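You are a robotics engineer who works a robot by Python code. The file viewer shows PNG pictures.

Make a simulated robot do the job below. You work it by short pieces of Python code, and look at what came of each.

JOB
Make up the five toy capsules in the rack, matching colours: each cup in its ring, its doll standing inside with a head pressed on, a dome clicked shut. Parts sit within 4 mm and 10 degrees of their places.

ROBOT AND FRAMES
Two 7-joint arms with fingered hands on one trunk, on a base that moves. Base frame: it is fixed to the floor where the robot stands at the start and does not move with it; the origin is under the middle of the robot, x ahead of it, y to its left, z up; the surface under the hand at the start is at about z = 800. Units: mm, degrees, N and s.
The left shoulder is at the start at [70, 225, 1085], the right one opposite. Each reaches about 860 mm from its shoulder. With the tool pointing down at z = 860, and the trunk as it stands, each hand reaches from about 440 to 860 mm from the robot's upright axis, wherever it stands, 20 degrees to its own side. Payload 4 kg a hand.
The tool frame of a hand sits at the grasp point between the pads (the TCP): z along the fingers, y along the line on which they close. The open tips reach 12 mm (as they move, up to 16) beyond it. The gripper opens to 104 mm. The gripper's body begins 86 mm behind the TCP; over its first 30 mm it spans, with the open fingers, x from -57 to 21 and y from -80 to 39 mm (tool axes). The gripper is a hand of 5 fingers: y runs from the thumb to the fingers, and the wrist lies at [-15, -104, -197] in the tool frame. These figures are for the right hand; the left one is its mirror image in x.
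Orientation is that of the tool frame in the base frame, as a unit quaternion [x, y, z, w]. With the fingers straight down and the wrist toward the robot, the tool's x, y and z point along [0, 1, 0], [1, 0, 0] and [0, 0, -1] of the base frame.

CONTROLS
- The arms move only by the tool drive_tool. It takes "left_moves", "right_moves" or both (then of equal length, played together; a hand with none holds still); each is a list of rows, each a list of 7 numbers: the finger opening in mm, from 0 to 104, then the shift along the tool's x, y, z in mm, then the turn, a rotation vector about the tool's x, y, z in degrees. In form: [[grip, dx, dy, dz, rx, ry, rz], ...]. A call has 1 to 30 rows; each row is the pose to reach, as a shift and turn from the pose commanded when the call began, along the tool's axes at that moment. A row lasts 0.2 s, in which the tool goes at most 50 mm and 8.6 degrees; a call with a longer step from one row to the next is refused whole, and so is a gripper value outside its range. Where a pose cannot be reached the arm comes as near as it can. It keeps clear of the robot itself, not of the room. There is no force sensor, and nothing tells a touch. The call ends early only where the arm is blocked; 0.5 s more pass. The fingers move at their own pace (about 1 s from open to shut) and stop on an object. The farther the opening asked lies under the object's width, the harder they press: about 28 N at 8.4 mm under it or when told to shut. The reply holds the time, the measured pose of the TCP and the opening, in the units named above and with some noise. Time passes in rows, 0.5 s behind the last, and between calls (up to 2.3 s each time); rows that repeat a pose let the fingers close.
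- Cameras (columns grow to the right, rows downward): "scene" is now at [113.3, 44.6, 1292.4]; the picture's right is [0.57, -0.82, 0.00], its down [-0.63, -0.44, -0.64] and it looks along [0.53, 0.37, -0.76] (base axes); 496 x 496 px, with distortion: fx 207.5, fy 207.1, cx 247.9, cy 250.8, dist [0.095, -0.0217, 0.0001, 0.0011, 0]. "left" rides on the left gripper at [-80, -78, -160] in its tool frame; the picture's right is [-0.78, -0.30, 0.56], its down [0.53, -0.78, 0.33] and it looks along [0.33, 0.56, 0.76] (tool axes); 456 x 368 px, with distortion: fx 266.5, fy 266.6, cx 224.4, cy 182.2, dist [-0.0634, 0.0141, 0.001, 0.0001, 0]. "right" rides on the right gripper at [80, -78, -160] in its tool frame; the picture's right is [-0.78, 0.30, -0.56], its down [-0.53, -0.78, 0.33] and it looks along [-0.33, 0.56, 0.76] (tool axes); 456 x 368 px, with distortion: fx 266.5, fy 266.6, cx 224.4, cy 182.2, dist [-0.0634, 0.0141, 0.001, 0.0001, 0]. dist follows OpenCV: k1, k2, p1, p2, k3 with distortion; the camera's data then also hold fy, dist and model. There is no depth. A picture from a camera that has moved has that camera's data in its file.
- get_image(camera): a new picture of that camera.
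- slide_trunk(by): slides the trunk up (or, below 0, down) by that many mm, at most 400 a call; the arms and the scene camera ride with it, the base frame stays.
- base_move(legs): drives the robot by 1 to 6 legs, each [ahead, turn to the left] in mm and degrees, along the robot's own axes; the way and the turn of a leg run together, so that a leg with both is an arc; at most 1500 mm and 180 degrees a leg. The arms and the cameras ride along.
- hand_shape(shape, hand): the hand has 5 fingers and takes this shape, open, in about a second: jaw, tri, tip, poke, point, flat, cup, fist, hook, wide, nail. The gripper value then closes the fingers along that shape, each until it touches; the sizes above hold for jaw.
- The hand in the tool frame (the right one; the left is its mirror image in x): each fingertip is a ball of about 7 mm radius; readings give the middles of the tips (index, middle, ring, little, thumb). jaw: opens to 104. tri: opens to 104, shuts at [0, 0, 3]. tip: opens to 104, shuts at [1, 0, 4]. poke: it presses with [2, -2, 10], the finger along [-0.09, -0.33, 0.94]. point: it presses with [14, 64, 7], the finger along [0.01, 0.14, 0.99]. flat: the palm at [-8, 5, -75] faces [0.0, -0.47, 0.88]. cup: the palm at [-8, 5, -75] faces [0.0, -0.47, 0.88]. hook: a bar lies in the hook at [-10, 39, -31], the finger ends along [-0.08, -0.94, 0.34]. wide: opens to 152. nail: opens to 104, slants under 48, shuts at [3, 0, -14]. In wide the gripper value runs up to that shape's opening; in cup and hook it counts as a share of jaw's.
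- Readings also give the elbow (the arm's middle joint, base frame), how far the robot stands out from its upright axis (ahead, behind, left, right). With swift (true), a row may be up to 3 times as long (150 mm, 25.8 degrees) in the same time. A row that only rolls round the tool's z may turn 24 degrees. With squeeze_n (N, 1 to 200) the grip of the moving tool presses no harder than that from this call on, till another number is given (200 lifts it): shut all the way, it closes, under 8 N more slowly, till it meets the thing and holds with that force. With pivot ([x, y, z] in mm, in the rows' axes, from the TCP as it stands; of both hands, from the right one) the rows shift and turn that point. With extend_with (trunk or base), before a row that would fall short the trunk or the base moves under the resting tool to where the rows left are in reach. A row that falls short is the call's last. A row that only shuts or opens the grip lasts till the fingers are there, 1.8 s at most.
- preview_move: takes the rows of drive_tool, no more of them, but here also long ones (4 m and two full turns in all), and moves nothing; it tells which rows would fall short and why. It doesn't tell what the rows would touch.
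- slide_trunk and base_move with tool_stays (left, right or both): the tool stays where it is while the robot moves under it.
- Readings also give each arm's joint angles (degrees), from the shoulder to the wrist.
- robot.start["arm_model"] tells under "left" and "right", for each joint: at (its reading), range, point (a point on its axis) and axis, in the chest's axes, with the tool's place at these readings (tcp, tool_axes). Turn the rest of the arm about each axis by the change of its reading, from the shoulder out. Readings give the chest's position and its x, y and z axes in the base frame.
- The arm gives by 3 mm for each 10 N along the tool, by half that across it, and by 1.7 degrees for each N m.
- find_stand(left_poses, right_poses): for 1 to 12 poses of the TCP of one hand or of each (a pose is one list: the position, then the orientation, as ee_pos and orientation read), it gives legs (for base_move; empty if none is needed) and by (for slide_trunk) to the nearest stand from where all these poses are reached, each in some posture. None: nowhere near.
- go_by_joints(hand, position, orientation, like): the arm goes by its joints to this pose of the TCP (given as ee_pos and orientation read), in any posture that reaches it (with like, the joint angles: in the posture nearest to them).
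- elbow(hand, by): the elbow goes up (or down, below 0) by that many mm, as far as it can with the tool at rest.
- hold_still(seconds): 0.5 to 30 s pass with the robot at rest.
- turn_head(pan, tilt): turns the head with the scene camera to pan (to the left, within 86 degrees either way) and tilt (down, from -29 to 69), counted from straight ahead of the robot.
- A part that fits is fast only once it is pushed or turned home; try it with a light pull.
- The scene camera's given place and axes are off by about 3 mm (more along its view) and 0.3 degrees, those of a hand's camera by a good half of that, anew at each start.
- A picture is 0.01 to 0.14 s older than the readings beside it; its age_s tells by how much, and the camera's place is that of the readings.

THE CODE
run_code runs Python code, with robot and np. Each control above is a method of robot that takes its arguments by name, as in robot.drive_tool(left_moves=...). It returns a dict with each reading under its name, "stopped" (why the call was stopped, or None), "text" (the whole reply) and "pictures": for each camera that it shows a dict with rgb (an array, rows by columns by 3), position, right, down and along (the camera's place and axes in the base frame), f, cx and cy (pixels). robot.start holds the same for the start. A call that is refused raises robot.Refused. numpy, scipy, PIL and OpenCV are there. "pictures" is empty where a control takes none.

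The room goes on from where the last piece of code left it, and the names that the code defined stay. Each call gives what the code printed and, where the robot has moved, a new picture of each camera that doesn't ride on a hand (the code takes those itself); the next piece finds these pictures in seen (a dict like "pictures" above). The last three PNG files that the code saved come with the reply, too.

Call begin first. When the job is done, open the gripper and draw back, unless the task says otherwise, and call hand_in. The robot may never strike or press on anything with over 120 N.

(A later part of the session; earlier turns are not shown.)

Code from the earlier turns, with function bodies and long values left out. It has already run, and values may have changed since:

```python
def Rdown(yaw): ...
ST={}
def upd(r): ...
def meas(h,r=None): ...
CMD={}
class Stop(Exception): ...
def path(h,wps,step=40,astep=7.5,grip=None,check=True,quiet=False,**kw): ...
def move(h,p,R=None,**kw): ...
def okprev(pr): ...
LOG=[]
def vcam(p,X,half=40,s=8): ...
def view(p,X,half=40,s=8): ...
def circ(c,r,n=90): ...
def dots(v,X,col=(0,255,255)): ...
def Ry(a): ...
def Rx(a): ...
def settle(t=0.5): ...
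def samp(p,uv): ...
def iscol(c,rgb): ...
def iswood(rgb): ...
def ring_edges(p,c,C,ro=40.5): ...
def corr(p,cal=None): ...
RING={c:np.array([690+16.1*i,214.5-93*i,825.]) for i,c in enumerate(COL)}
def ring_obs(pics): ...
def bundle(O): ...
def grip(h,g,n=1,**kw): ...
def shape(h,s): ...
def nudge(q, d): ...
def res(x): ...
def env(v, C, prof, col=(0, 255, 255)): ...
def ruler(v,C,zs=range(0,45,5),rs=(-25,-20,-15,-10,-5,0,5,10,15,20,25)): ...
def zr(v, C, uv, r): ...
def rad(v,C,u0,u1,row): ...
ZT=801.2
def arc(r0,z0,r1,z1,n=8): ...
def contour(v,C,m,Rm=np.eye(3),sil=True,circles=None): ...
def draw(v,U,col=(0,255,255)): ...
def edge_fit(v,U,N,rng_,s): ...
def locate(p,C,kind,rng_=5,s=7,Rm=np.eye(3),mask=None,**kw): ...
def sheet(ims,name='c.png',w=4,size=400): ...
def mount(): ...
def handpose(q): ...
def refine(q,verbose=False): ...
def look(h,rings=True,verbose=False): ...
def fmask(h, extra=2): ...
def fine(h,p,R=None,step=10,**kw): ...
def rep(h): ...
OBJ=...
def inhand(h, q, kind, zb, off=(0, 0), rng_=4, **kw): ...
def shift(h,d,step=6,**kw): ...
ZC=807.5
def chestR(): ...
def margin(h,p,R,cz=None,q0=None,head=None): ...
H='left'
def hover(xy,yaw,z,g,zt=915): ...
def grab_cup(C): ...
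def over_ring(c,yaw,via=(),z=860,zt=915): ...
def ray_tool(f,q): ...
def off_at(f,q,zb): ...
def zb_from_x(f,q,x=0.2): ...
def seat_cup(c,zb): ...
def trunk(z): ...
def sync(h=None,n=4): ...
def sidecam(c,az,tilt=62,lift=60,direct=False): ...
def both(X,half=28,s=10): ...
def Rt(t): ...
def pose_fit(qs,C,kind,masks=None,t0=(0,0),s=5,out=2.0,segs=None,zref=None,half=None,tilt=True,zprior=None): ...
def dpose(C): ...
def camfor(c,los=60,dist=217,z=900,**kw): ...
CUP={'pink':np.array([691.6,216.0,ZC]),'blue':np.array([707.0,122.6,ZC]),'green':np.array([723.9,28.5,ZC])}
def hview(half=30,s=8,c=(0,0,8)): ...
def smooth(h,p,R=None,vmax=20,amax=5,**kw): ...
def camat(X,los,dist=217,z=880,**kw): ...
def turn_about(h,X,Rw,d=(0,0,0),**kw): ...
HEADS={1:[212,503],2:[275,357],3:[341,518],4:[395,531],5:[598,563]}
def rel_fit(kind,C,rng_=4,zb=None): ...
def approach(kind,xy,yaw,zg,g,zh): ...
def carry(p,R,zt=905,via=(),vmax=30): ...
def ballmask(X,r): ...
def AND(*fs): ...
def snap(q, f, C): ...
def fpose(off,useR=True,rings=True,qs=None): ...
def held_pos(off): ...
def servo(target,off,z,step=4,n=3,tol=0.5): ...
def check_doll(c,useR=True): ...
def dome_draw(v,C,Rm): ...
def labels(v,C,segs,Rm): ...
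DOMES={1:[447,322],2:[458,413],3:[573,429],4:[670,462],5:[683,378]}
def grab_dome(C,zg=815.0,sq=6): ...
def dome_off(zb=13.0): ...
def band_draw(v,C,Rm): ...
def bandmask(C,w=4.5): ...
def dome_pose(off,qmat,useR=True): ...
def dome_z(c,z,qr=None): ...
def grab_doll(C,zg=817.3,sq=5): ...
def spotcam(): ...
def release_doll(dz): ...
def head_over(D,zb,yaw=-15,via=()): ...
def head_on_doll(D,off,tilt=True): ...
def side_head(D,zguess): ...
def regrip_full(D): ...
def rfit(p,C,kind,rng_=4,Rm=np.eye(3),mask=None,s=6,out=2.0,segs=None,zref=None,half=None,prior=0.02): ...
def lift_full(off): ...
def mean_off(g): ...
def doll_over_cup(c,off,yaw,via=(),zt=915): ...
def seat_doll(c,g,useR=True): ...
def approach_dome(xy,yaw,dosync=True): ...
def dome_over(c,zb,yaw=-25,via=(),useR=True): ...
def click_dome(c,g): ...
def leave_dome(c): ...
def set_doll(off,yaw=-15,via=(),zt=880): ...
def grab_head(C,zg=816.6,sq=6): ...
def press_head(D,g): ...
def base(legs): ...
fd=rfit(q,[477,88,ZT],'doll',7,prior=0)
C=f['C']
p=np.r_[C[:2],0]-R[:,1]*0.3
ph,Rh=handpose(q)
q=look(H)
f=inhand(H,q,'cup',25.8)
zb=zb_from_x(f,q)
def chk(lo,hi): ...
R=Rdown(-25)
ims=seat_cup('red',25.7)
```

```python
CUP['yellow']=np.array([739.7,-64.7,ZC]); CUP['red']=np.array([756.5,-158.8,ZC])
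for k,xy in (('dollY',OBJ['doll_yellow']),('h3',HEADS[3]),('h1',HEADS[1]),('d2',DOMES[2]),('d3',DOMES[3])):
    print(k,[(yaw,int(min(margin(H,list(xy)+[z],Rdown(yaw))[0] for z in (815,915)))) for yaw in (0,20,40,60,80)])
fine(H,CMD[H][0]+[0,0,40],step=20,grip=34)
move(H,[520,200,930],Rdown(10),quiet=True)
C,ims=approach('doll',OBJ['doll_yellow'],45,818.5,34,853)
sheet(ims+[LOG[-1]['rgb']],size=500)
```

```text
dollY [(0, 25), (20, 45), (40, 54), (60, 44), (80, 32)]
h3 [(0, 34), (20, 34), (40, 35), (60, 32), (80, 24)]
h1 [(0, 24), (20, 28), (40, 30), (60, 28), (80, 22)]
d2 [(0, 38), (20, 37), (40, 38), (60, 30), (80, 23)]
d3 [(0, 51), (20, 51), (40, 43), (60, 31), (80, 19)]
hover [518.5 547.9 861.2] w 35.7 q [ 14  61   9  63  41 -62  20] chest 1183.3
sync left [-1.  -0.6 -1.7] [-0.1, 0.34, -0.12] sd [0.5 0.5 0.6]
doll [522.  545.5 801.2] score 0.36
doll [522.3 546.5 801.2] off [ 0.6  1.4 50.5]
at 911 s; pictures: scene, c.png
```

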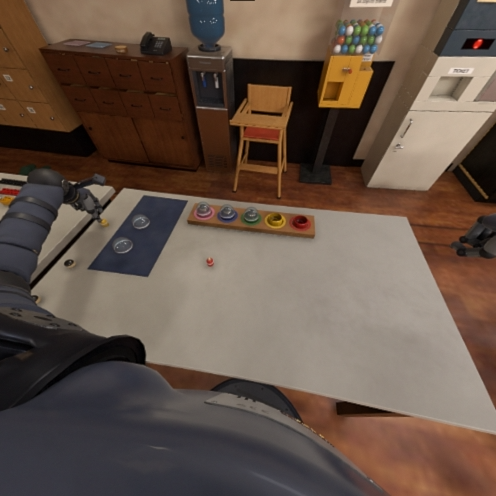

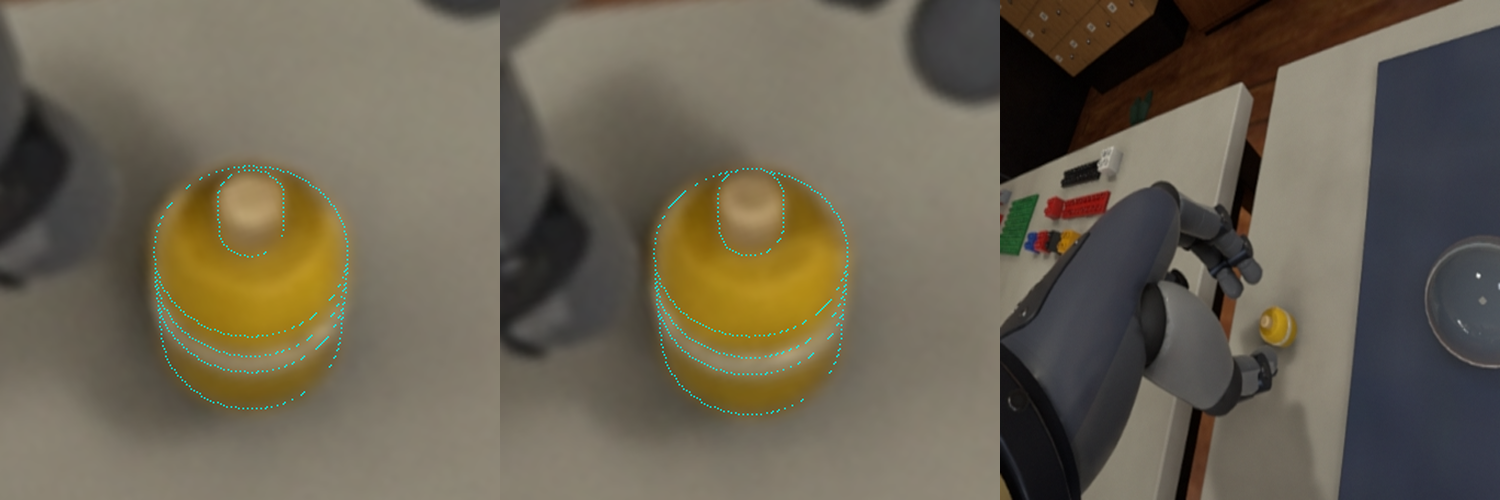

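```python
ims,offB=grab_doll(C); chk(11,24)
SPOT=np.array([560,0,ZT])
def spotcam(): sidecam([SPOT[0]-64,SPOT[1]-207,885],50)
spotcam()
X,ims2=set_doll(np.array([0.3,1.2,offB[2]]),via=[([560,250,880],Rdown(10))])
sheet(ims[1:]+ims2)
```

```text
before [ 2.1  3.3 16.7]
left at [520.5 543.8 816.3] err [-0.6 -1.1 -1. ] w 16.3 tips [[-8.4, 14.5, 3.6], [9.2, 15.2, 4.4], [0.0, -15.6, 2.8]]
left at [519.5 543.2 822. ] err [-1.6 -1.7 -0.3] w 16.5 tips [[-8.4, 14.5, 3.6], [9.2, 15.2, 4.4], [0.0, -15.6, 2.8]]
right tcp [645.9 -81.2 881. ] [  76.   18. -106.   86.   -2.  -14.   13.] elbow [401.6, -496.6, 1099.1]
doll [562.9   1.6 811.9] by hand [561.8   1.5 810.9] zb by x 16.01426149720845
at 934 s; pictures: scene, c.png
```

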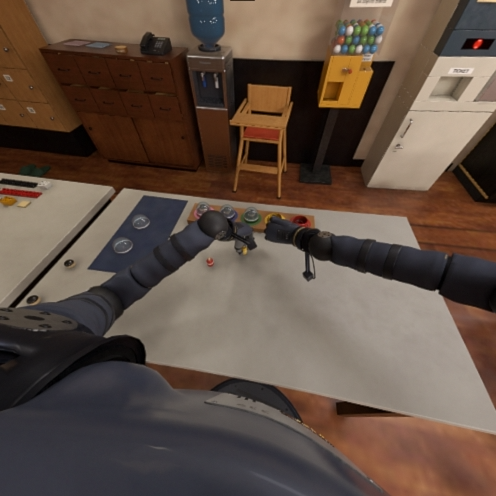

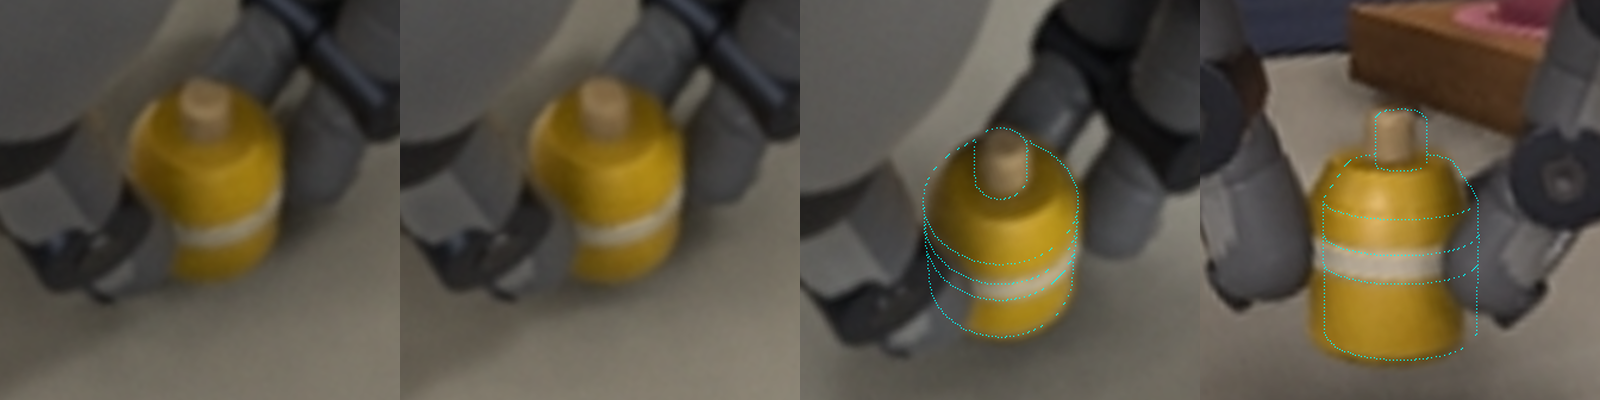

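```python
D,ims=release_doll(ZT-0.5-X[2])
grip(H,40)
move(H,[480,280,915],Rdown(10),quiet=True)
C,ims2=approach('head',HEADS[3],25,816.8,40,845)
sheet(ims+ims2)
```

```text
left at [560.7   1.1 817.4] err [1.9 1.1 0.2] w 14.9 tips [[-9.2, 13.4, 4.0], [7.6, 14.8, 4.0], [0.9, -16.3, 2.9]]
stands at [563.1   0.5 801.2] [565.    4.2 801.2]
hover [339.9 516.4 855.5] w 38.9 q [-31  46  58  90  60 -67 -12] chest 1182.8
sync left [-1.1 -1.5 -1. ] [-0.2, -0.34, 0.17] sd [0.9 0.9 0.5]
head [336.3 514.1 801.2] score 0.30
head [336.5 514.3 801.2] off [ 0.1  0.  43.8]
at 951 s; pictures: scene, c.png
```

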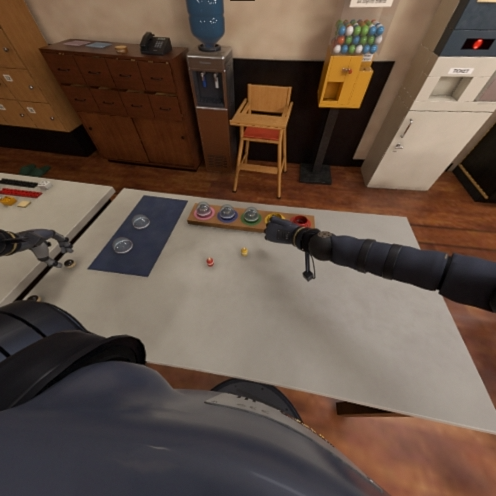

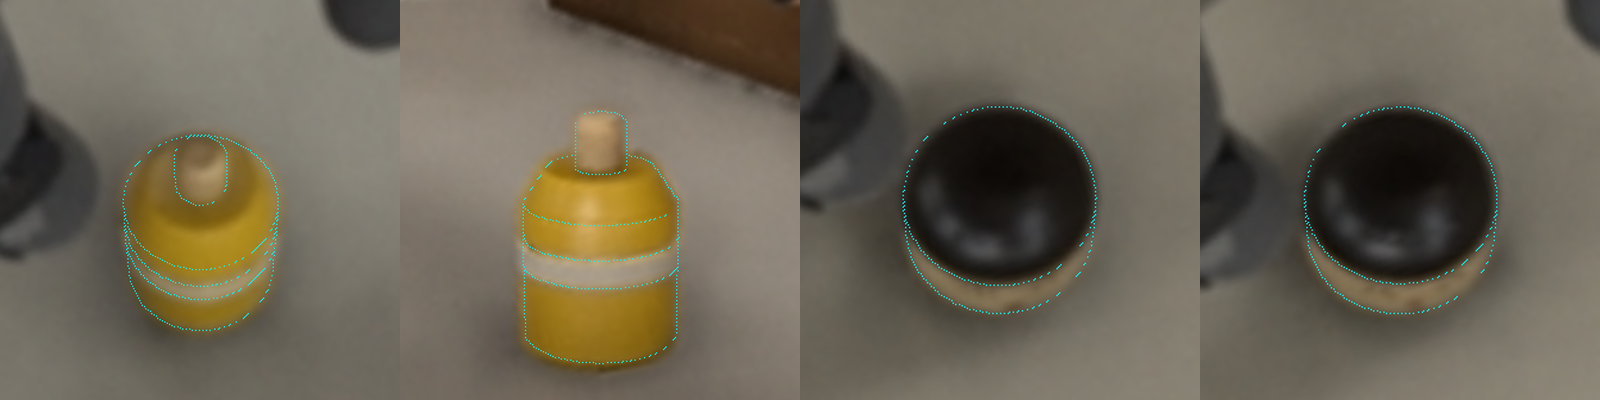

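```python
print(ST['left_elbow'])
ims,offH=grab_head(C)
g=head_over(D,offH[2],via=[([470,260,885],Rdown(5))])
v=view(g['qs'][1],D+[0,0,36],22,14); dots(v,[D+[0,0,z] for z in np.arange(20,60,1.)])
print(ST['left_elbow'])
sheet(g['ims']+[v['rgb']],w=3,size=500)
```

```text
[2.4, 292.0, 990.4]
low [-0.4  0.6 23.2]
before [-0.3  1.7 14.7]
left at [334.5 514.5 815.5] err [-0.9  1.4 -1.1] w 17.8 tips [[-9.0, 15.0, 3.6], [8.8, 16.6, 4.0], [0.9, -17.5, 3.1]]
   (fit of head in right at its bound)
head-doll [ 0.2  2.3 42.1] (upright [ 0.2  2.6 41.9] ) tilt [-0.8 -0.8] off [ 1.2  1.4 13.8] hand-cmd [ 0.5  1.6 -0.7] w 19.0
head-doll [ 1.7 -0.5 34.8] (upright [ 1.5 -0.2 35.2] ) tilt [-1.8 -0.7] off [ 1.4  1.9 15.4] hand-cmd [1.7 1.1 0.1] w 17.9
head-doll [ 0.9 -1.3 35.1] (upright [ 0.7 -0.8 35.3] ) tilt [-2.5 -1.1] off [ 0.4  1.7 14.5] hand-cmd [ 2.6  0.9 -0.6] w 17.0
head-doll [-0.4  0.6 35.3] (upright [-0.5  0.9 35.2] ) tilt [-0.8 -0.7] off [ 1.   1.6 14.1] hand-cmd [ 1.8  1.3 -0.7] w 18.6
[231.6, 210.3, 930.8]
at 972 s; pictures: scene, c.png
```

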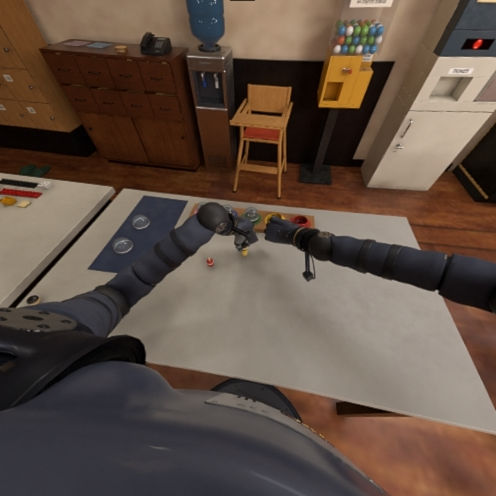

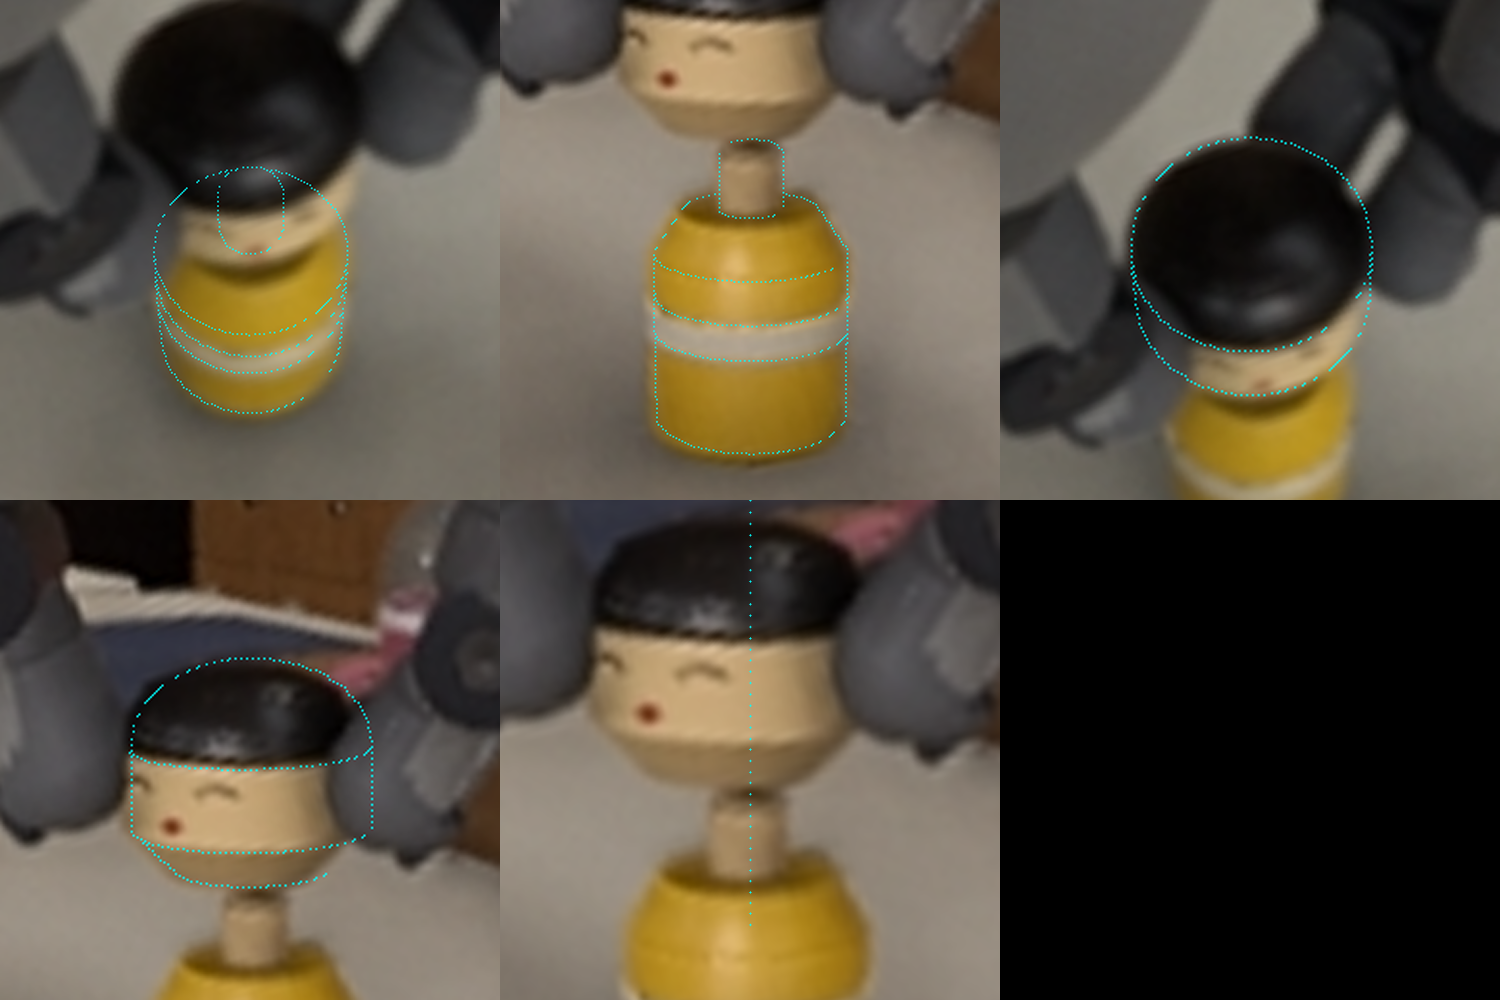

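```python
def headview(g):
    v=view(g['qs'][1],D+[0,0,36],22,14); dots(v,[D+[0,0,z] for z in np.arange(20,60,1.)])
    v2=view(g['qs'][0],D+[0,0,30],22,14); dots(v2,[D+[0,0,z] for z in np.arange(0,70,2.)]); return [v['rgb'],v2['rgb']]
shift(H,[1.1,-0.6,-0.3]); settle()
g=head_on_doll(D,g['off']); sheet(headview(g),size=616)
```

```text
head-doll [ 1.4  0.  34.7] (upright [ 1.1  0.3 34.8] ) tilt [-1.5 -0.6] off [ 0.8  1.5 14. ] hand-cmd [ 2.7  1.4 -1.1] w 18.6
at 973 s; pictures: scene, c.png
```

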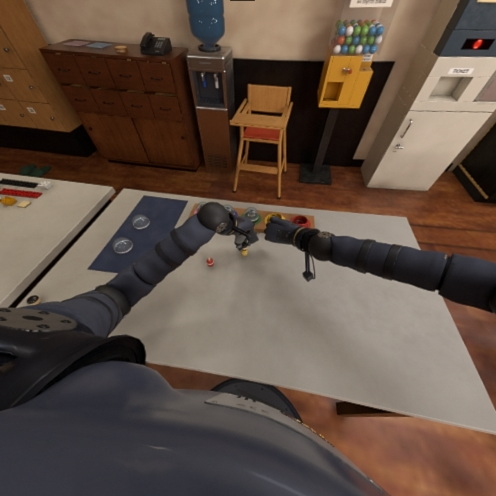

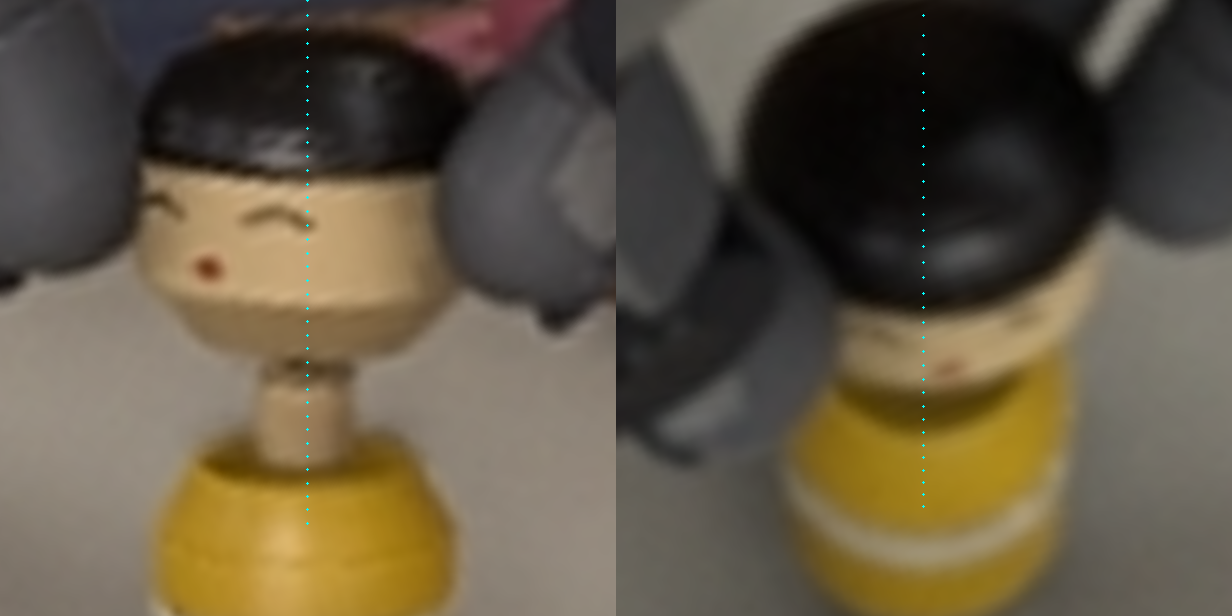

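```python
ims,zc,zh=press_head(D,g)
sheet(ims,w=3)
```

```text
cmd 30.0 head [ 1.2 -0.4 31.1] give -0.4 w 18.5
cmd 27.5 head [ 1.7 -0.6 30.1] give 1.6 w 18.4
cmd 25.0 head [ 2.7 -0.9 28.9] give 1.3 w 17.7
cmd 22.5 head [ 2.3 -0.8 28. ] give 2.9 w 17.8
cmd 20.5 head [ 1.9 -0.6 26.2] give 3.7 w 17.8
cmd 18.5 head [ 2.7 -0.9 25.4] give 5.5 w 17.6
at 981 s; pictures: scene, c.png
```

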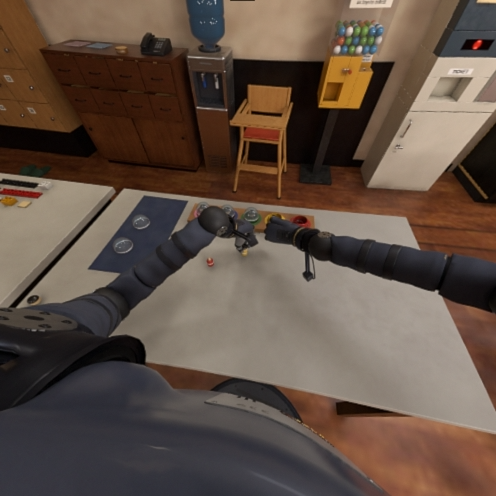

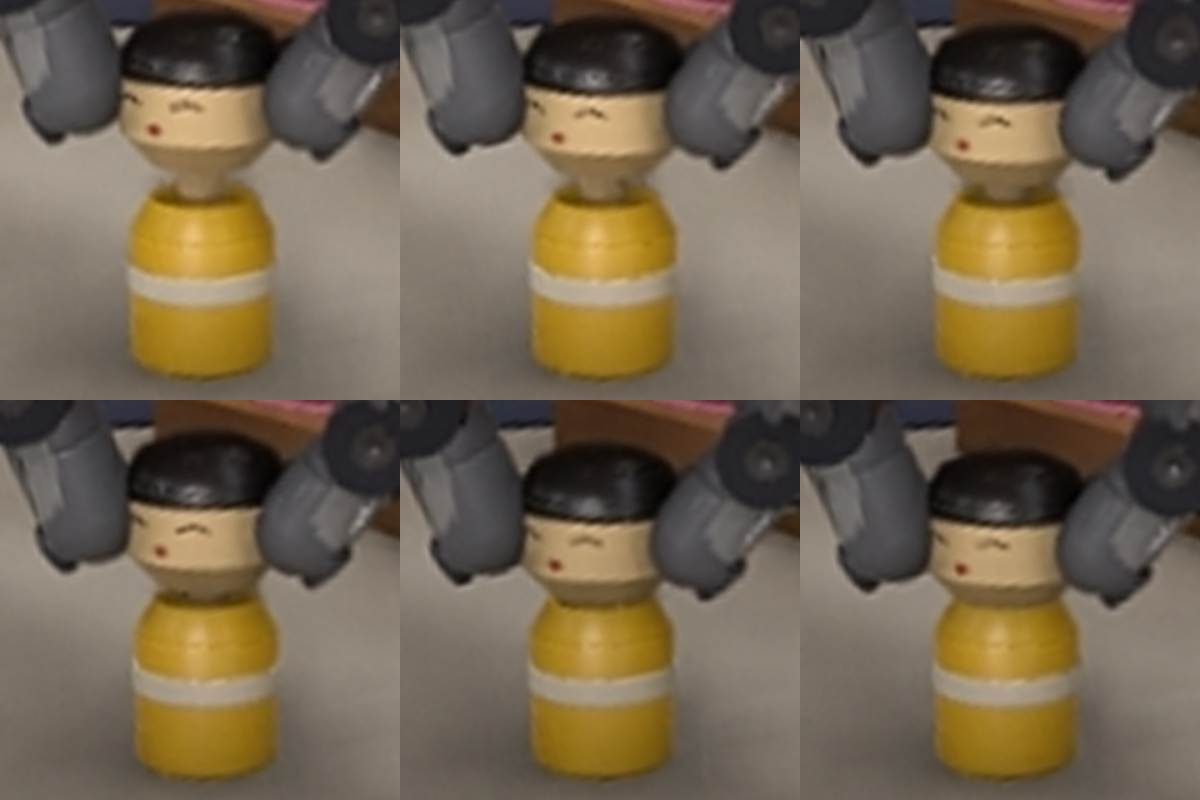

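```python
shift(H,[0,0,-1],step=1); settle(); shift(H,[0,0,1],step=1)
off,ims,qr=regrip_full(D)
g=lift_full(off); offD=mean_off(g); ims+=g['ims']
smooth(H,CMD[H][0]+[-5,50,65],vmax=15); chk(15,26)
r=upd(robot.elbow(hand='left',by=90)); print(r['left_elbow'],r['left_joint angles'],meas(H)[0]-CMD[H][0]); sync(); chk(15,26)
camfor('yellow',los=60)
g=doll_over_cup('yellow',offD,-25,zt=920)
sheet(ims[1::2]+g['ims'])
```

```text
doll [563.7  -0.8 801.2] [564.1   2.3 801.2] off [ 1.7  1.2 38.4]
left at [562.5  -0.  840.9] err [ 2.3  0.5 -3.4] w 22.1 tips [[-7.7, 15.2, 3.8], [7.7, 16.5, 3.0], [-0.5, -16.7, 2.2]]
doll (upright fit) [565.8   1.1 809. ] | free [563.5  -0.2 808.9] tilt [-2.3  2.5] off [-0.7  0.8 39.1] hand-cmd [ 2.9  1.3 -1.2] w 22.3
[244.1, 308.0, 1050.1] [40.9, 56.4, -43.6, 117.5, 48.1, -72.6, 35.0] [ 0.5  0.2 -0.2]
sync left [ 1.7  1.6 -0.6] [0.02, 0.17, 0.1] sd [0.5 0.8 0.5]
right tcp [ 803.9 -164.7  897.4] [  79.   11. -108.   52.    7.    2.   13.] elbow [419.2, -453.2, 1119.4]
doll (upright fit) [740.1 -64.4 843.9] | free [739.7 -64.6 843.7] tilt [-0.1  1.9] off [ 1.2  1.7 39.8] hand-cmd [-0.6 -0.9 -1.6] w 21.7
cup [739.7 -64.7 807.5] [array([739.6, -64.7, 807.5]), array([739.7, -65.1, 807.5])] [157, 133]
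at 1008 s; pictures: scene, c.png
```

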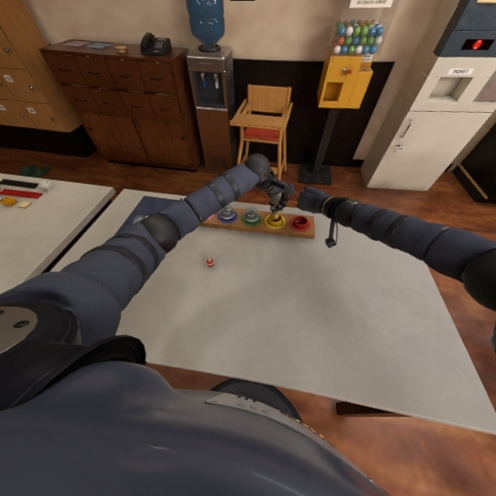

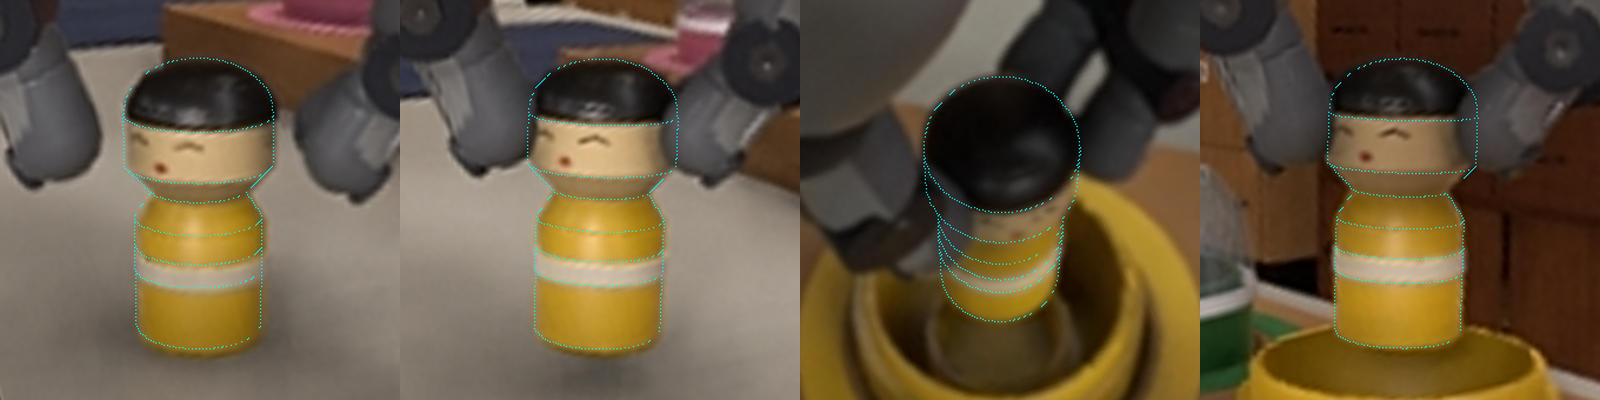

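```python
ims=seat_doll('yellow',g)
fine(H,CMD[H][0]+[0,0,35],step=20)
move(H,[590,130,930],Rdown(-5),quiet=True)
C,ims2=approach_dome(DOMES[3],25)
sheet(ims[:3]+ims2,w=5,size=330)
```

```text
held at [739.5 -65.5 824.6] vs [-0.2 -0.8] 139
818 held [740.8 -63.7 817.4] w 21.2
814 held [740.3 -64.  813.6] w 21.2
811.5 held [740.2 -64.5 812.3] w 21.3
head base [739.5 -64.9 838. ] rel cup [-0.2 -0.2 30.5] cup [array([738.7, -64.9, 807.5]), array([738.7, -65.5, 807.5])]
hover [573.5 427.5 868.8] w 72.0 q [ 28  76 -34  78  61 -49  29] chest 1185.5
sync left [-0.  -1.1  0.2] [0.02, -0.03, 0.16] sd [0.8 0.9 0.9]
dome [572.1 428.5 802.2] score 0.64
dome [573.  428.1 802.2]
at 1031 s; pictures: scene, c.png
```

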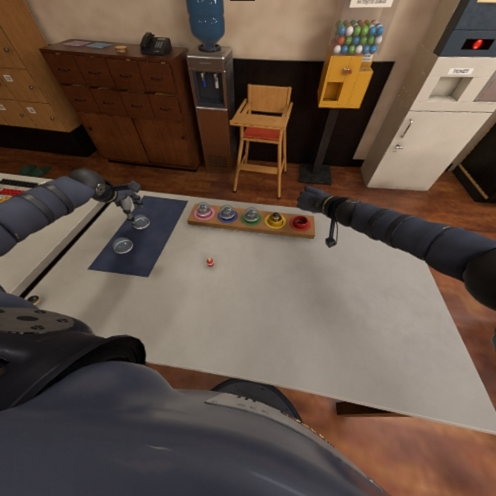

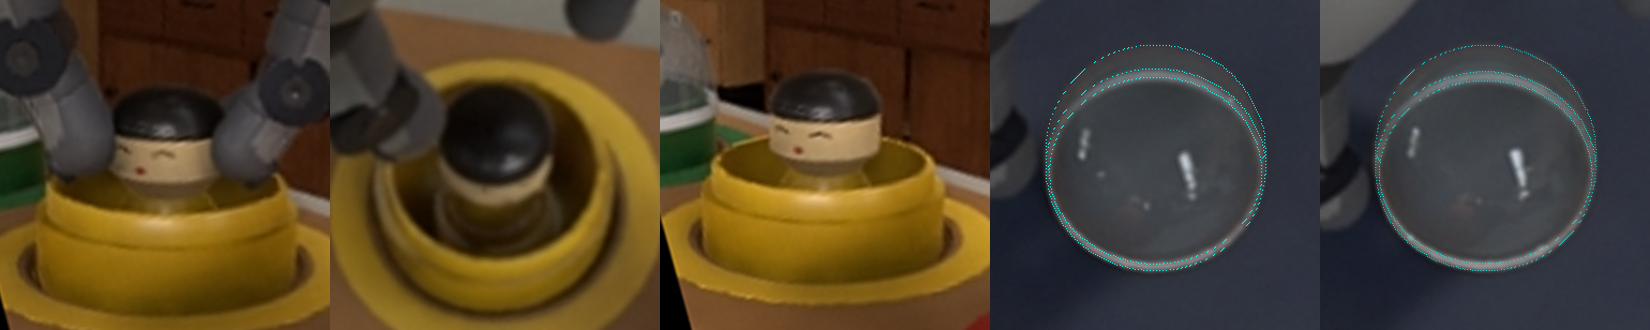

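```python
CUP['yellow']=np.array([738.8,-65.1,ZC])
ims,offM=grab_dome(C)
g=dome_over('yellow',offM[2]-0.3,yaw=-25,via=[([590,100,905],Rdown(-10))])
sheet(ims[2:]+g['ims'],size=540)
```

```text
before [ 1.2  2.5 14.1]
left at [571.1 427.3 815.9] err [-1.2 -0.9  0.9] w 50.8 tips [[-8.7, 32.7, 3.5], [8.0, 33.3, 4.3], [0.1, -33.5, 2.7]]
left at [571.6 427.3 819.9] err [-0.7 -0.9 -0.1] w 50.7 tips [[-8.4, 31.9, 4.2], [9.4, 31.3, 4.5], [0.1, -33.5, 2.7]]
dome off [ 1.1  2.2 13.8] zb by x 11.832515971231544
   (fit of dome in right at its bound)
dome by hand [737.8 -65.2 867.5] tri [737.7 -64.5 866.2] fit [739.  -64.8 865.1] tilt [-1.5 -0.7] off [ 2.   3.1 16.2] hand-cmd [-1.  -0.1 -0.5] w 49.8
at 1051 s; pictures: scene, c.png
```

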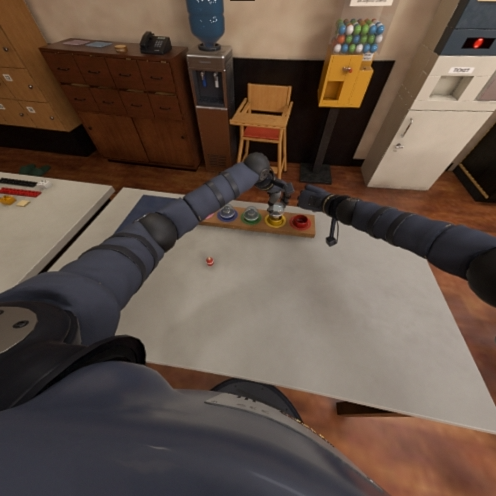

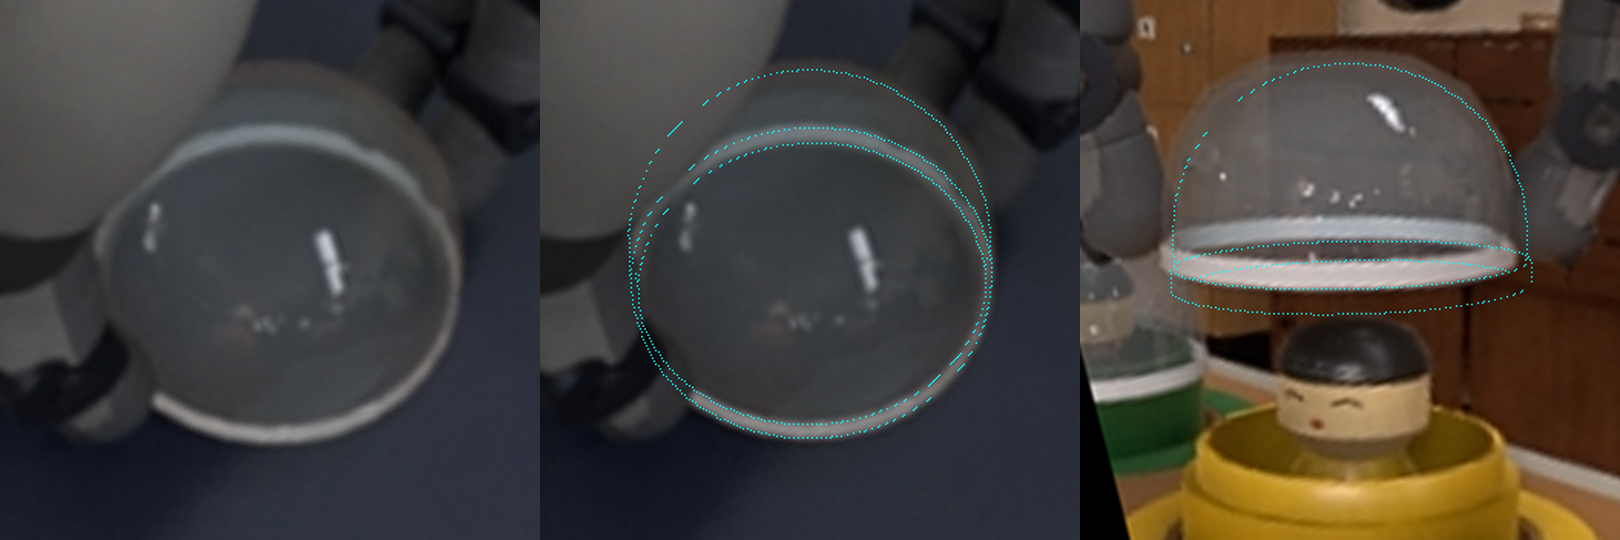

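```python
qmat=[p for p in LOG if p['cam']=='left'][-2]
off0=np.array([0.35,1.5,12.1])
g=dome_pose(off0,qmat); g['off0']=off0
sheet(g['ims'],size=560)
```

```text
dome by hand [736.7 -65.6 869.2] tri [736.5 -65.2 869.3] fit [736.7 -65.2 869.1] tilt [-0.9  0.2] off [ 0.7  1.3 12.3] hand-cmd [-1.1 -0.1 -0.4] w 49.8
at 1051 s; pictures: c.png
```

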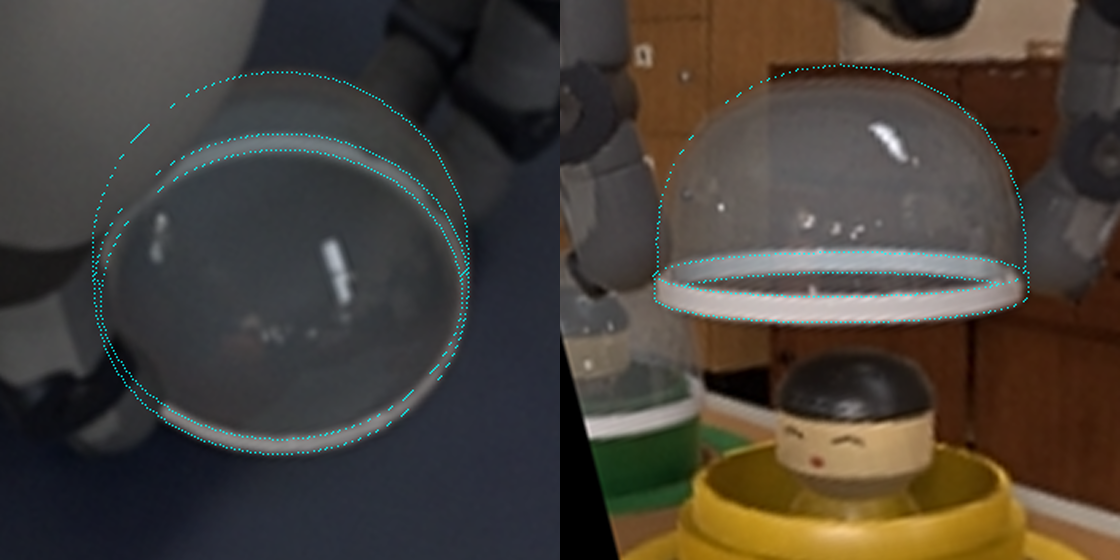

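```python
ims=click_dome('yellow',g); sheet(ims,size=540)
```

```text
held at [739.1 -65.1 842.7] vs [ 0.3 -0. ] 111
838 by hand [738.4 -66.7 837.9] seen [738.4 -64.9 838.1] w 49.8
835 by hand [738.3 -65.5 835.1] seen [738.1 -64.7 835.5] w 49.8
832.5 by hand [737.5 -65.4 833.4] seen [738.  -64.6 833.8] w 50.1
829 by hand [737.8 -66.1 832.5] seen [738.8 -65.1 833.7] w 48.7
825.5 by hand [738.5 -66.1 832. ] seen [739.1 -65.3 833.6] w 48.8
pull [738.  -64.6 837.1]
back [738.8 -65.1 833.8]
at 1065 s; pictures: scene, c.png
```

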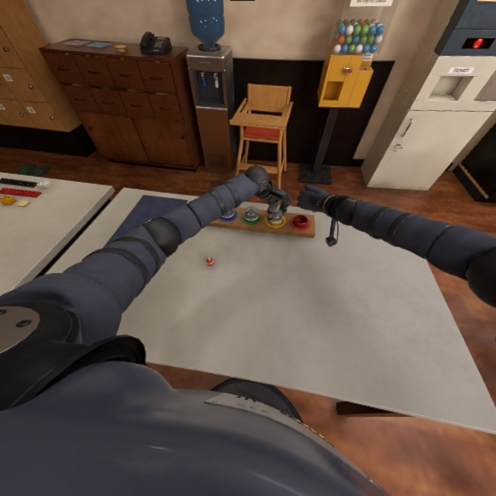

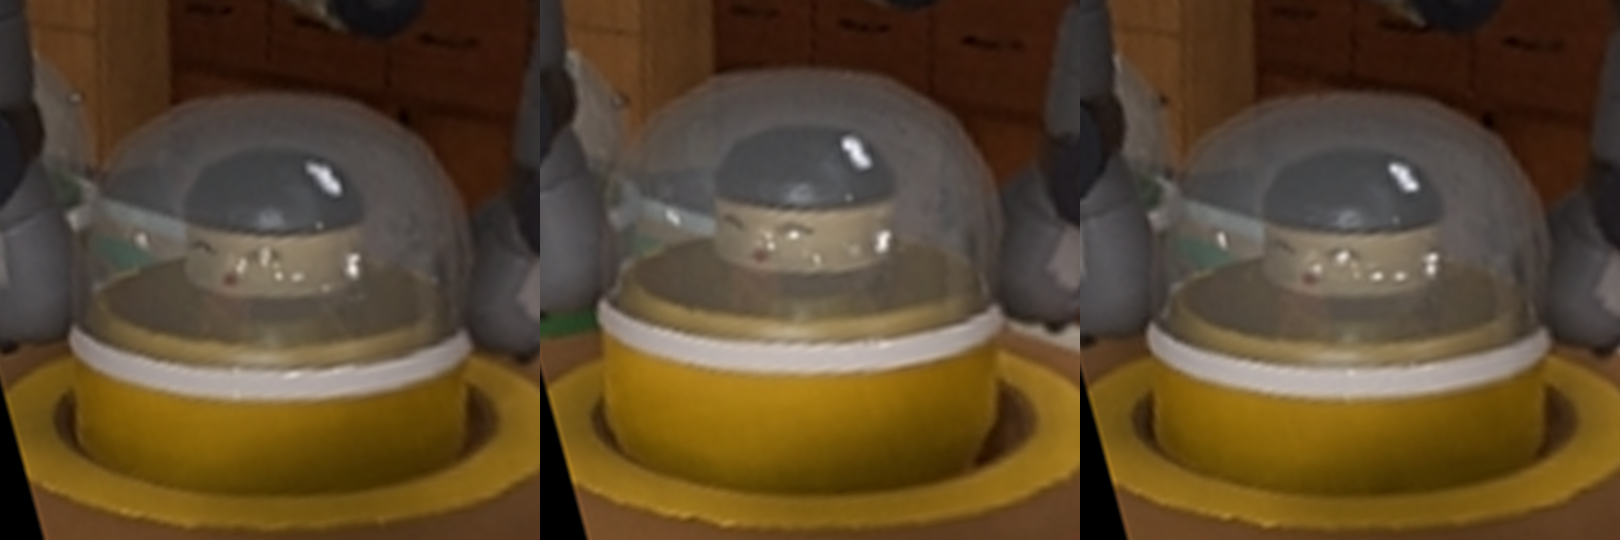

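```python
im=leave_dome('yellow')
move(H,[560,120,930],Rdown(-15),quiet=True,grip=40)
SPOT=np.array(OBJ['doll_red']+[ZT])
hover(SPOT[:2],-15,862,40)
spotcam()
ql=look(H); qr=look('right',False); f=rfit(ql,SPOT,'doll',4,mask=fmask(H,1)); f2=rfit(qr,f['C'],'doll',4); print(f['C'],f2['C']); D=f['C']
move(H,[420,300,920],Rdown(0),quiet=True)
C,ims2=approach('head',HEADS[1],25,816.8,40,845); print(ST['left_elbow'])
sheet([f['im'],f2['im']]+ims2)
```

```text
dome [738.8 -65.1 833.9] ring [739.5 -65.1 821.4]
hover [484.2  95.9 861.4] w 39.2 q [ 23  73 -41 127  44 -56  40] chest 1181.6
right tcp [569.1  10.4 882.6] [  76.    6. -108.   91.   -4.  -31.   18.] elbow [411.4, -427.1, 1094.3]
[484.8  94.5 801.2] [484.4  97.8 801.2]
hover [211.2 506.8 855.8] w 39.2 q [ 14 121 -95  98  73  26  44] chest 1178.8
sync left [-0.3  3.4 -0.6] [-0.17, 0.04, -0.43] sd [0.6 0.6 0.7]
head [210.4 504.7 801.2] score 0.28
head [209.2 502.2 801.2] off [ 1.7 -0.2 43.1]
[67.3, 337.9, 1319.1]
at 1090 s; pictures: scene, c.png
```

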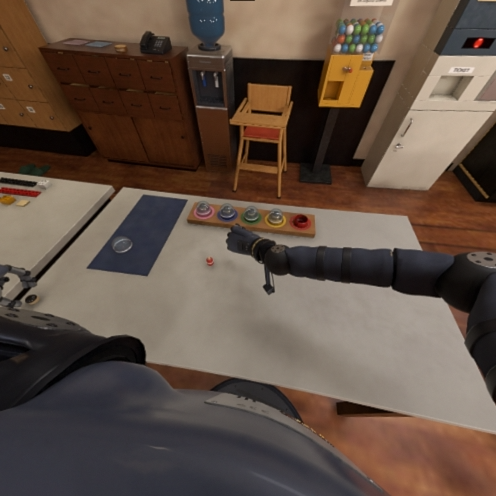

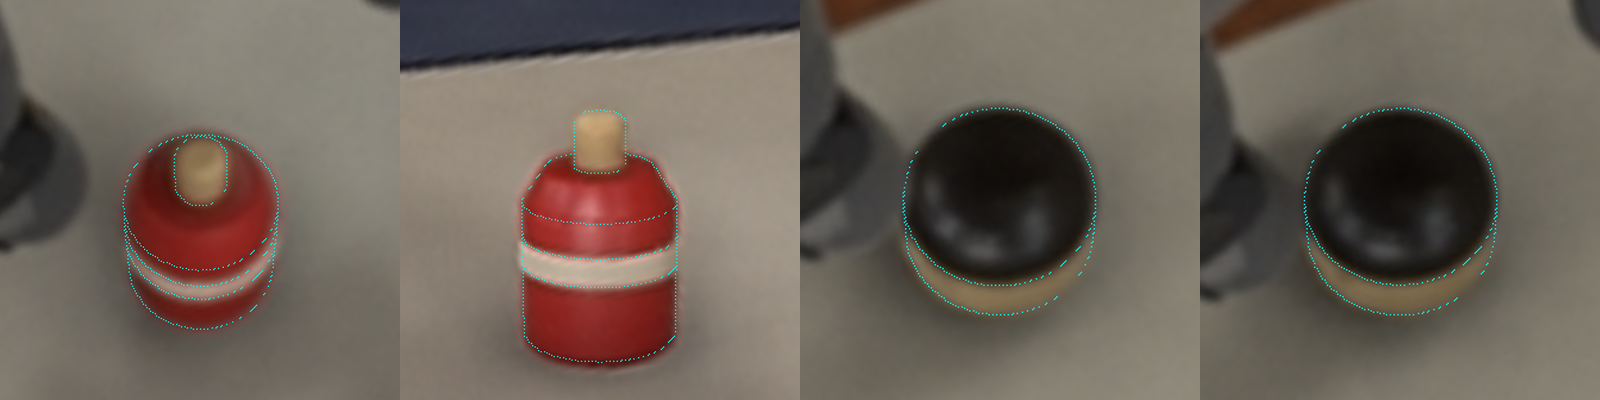

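```python
ims,offH=grab_head(C); chk(15,26)
g=head_over(D,offH[2],via=[([380,310,885],Rdown(0))])
print(ST['left_elbow'],ST['left_joint angles'])
sheet(headview(g)+g['ims'][2:],w=2,size=560)
```

```text
low [ 1.9  1.6 24.7]
before [ 0.6  1.4 15.8]
left at [207.8 503.7 816.2] err [-1.1 -0.5 -0.4] w 20.1 tips [[-10.1, 16.0, 2.7], [9.4, 17.0, 4.3], [-1.0, -16.0, 2.4]]
   (fit of head in right at its bound)
head-doll [ 4.6 -0.9 40.7] (upright [ 4.7 -0.3 40.7] ) tilt [-2.8 -1.2] off [ 0.3  3.2 16.6] hand-cmd [ 3.2 -0.3 -0.5] w 17.4
head-doll [-0.7  0.2 36.1] (upright [-0.1  0.8 36. ] ) tilt [-2.4 -0.1] off [ 0.3  2.7 15.6] hand-cmd [ 3.1 -0.3 -0.8] w 19.6
[183.7, 359.8, 1132.3] [54.2, 77.8, -78.4, 127.2, 40.1, -49.0, 51.6]
at 1107 s; pictures: scene, c.png
```

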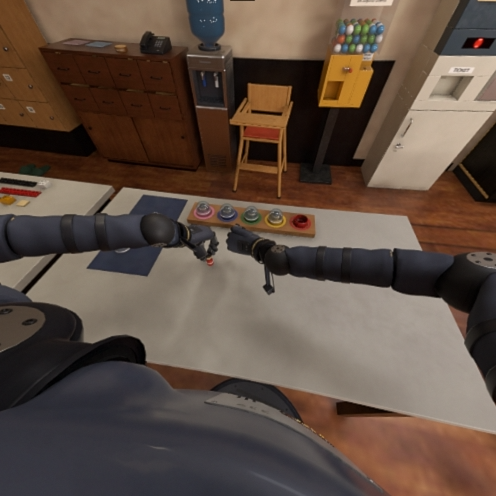

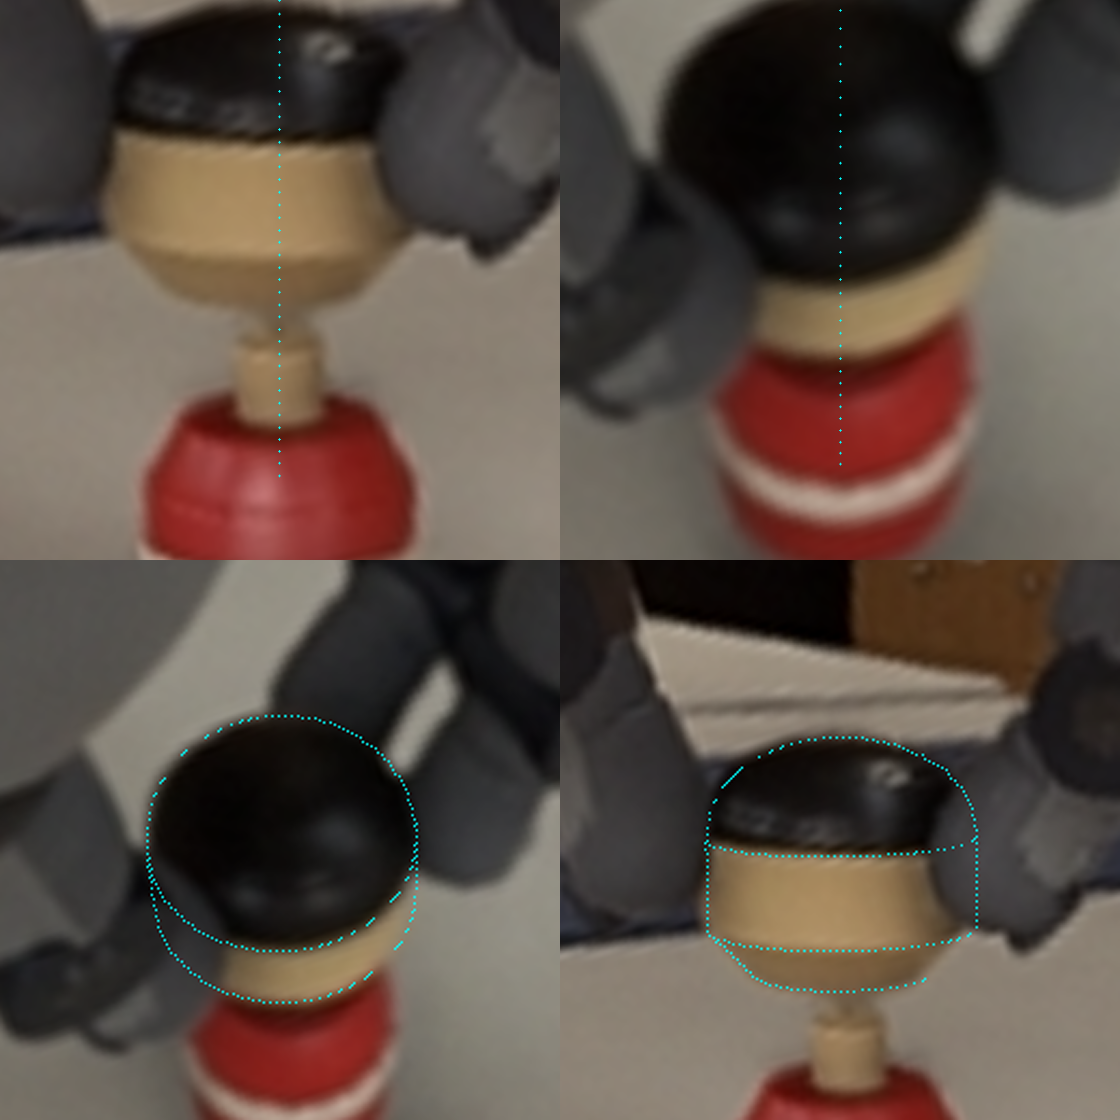

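```python
shift(H,[1.1,-0.3,-1.0]); settle()
g=head_on_doll(D,g['off']); sheet(headview(g),size=616)
```

```text
head-doll [ 0.9 -0.1 35. ] (upright [ 1.6  0.4 34.8] ) tilt [-2.  -0.4] off [ 0.7  2.9 16.1] hand-cmd [ 3.3 -0.6 -0.5] w 19.6
at 1108 s; pictures: scene, c.png
```

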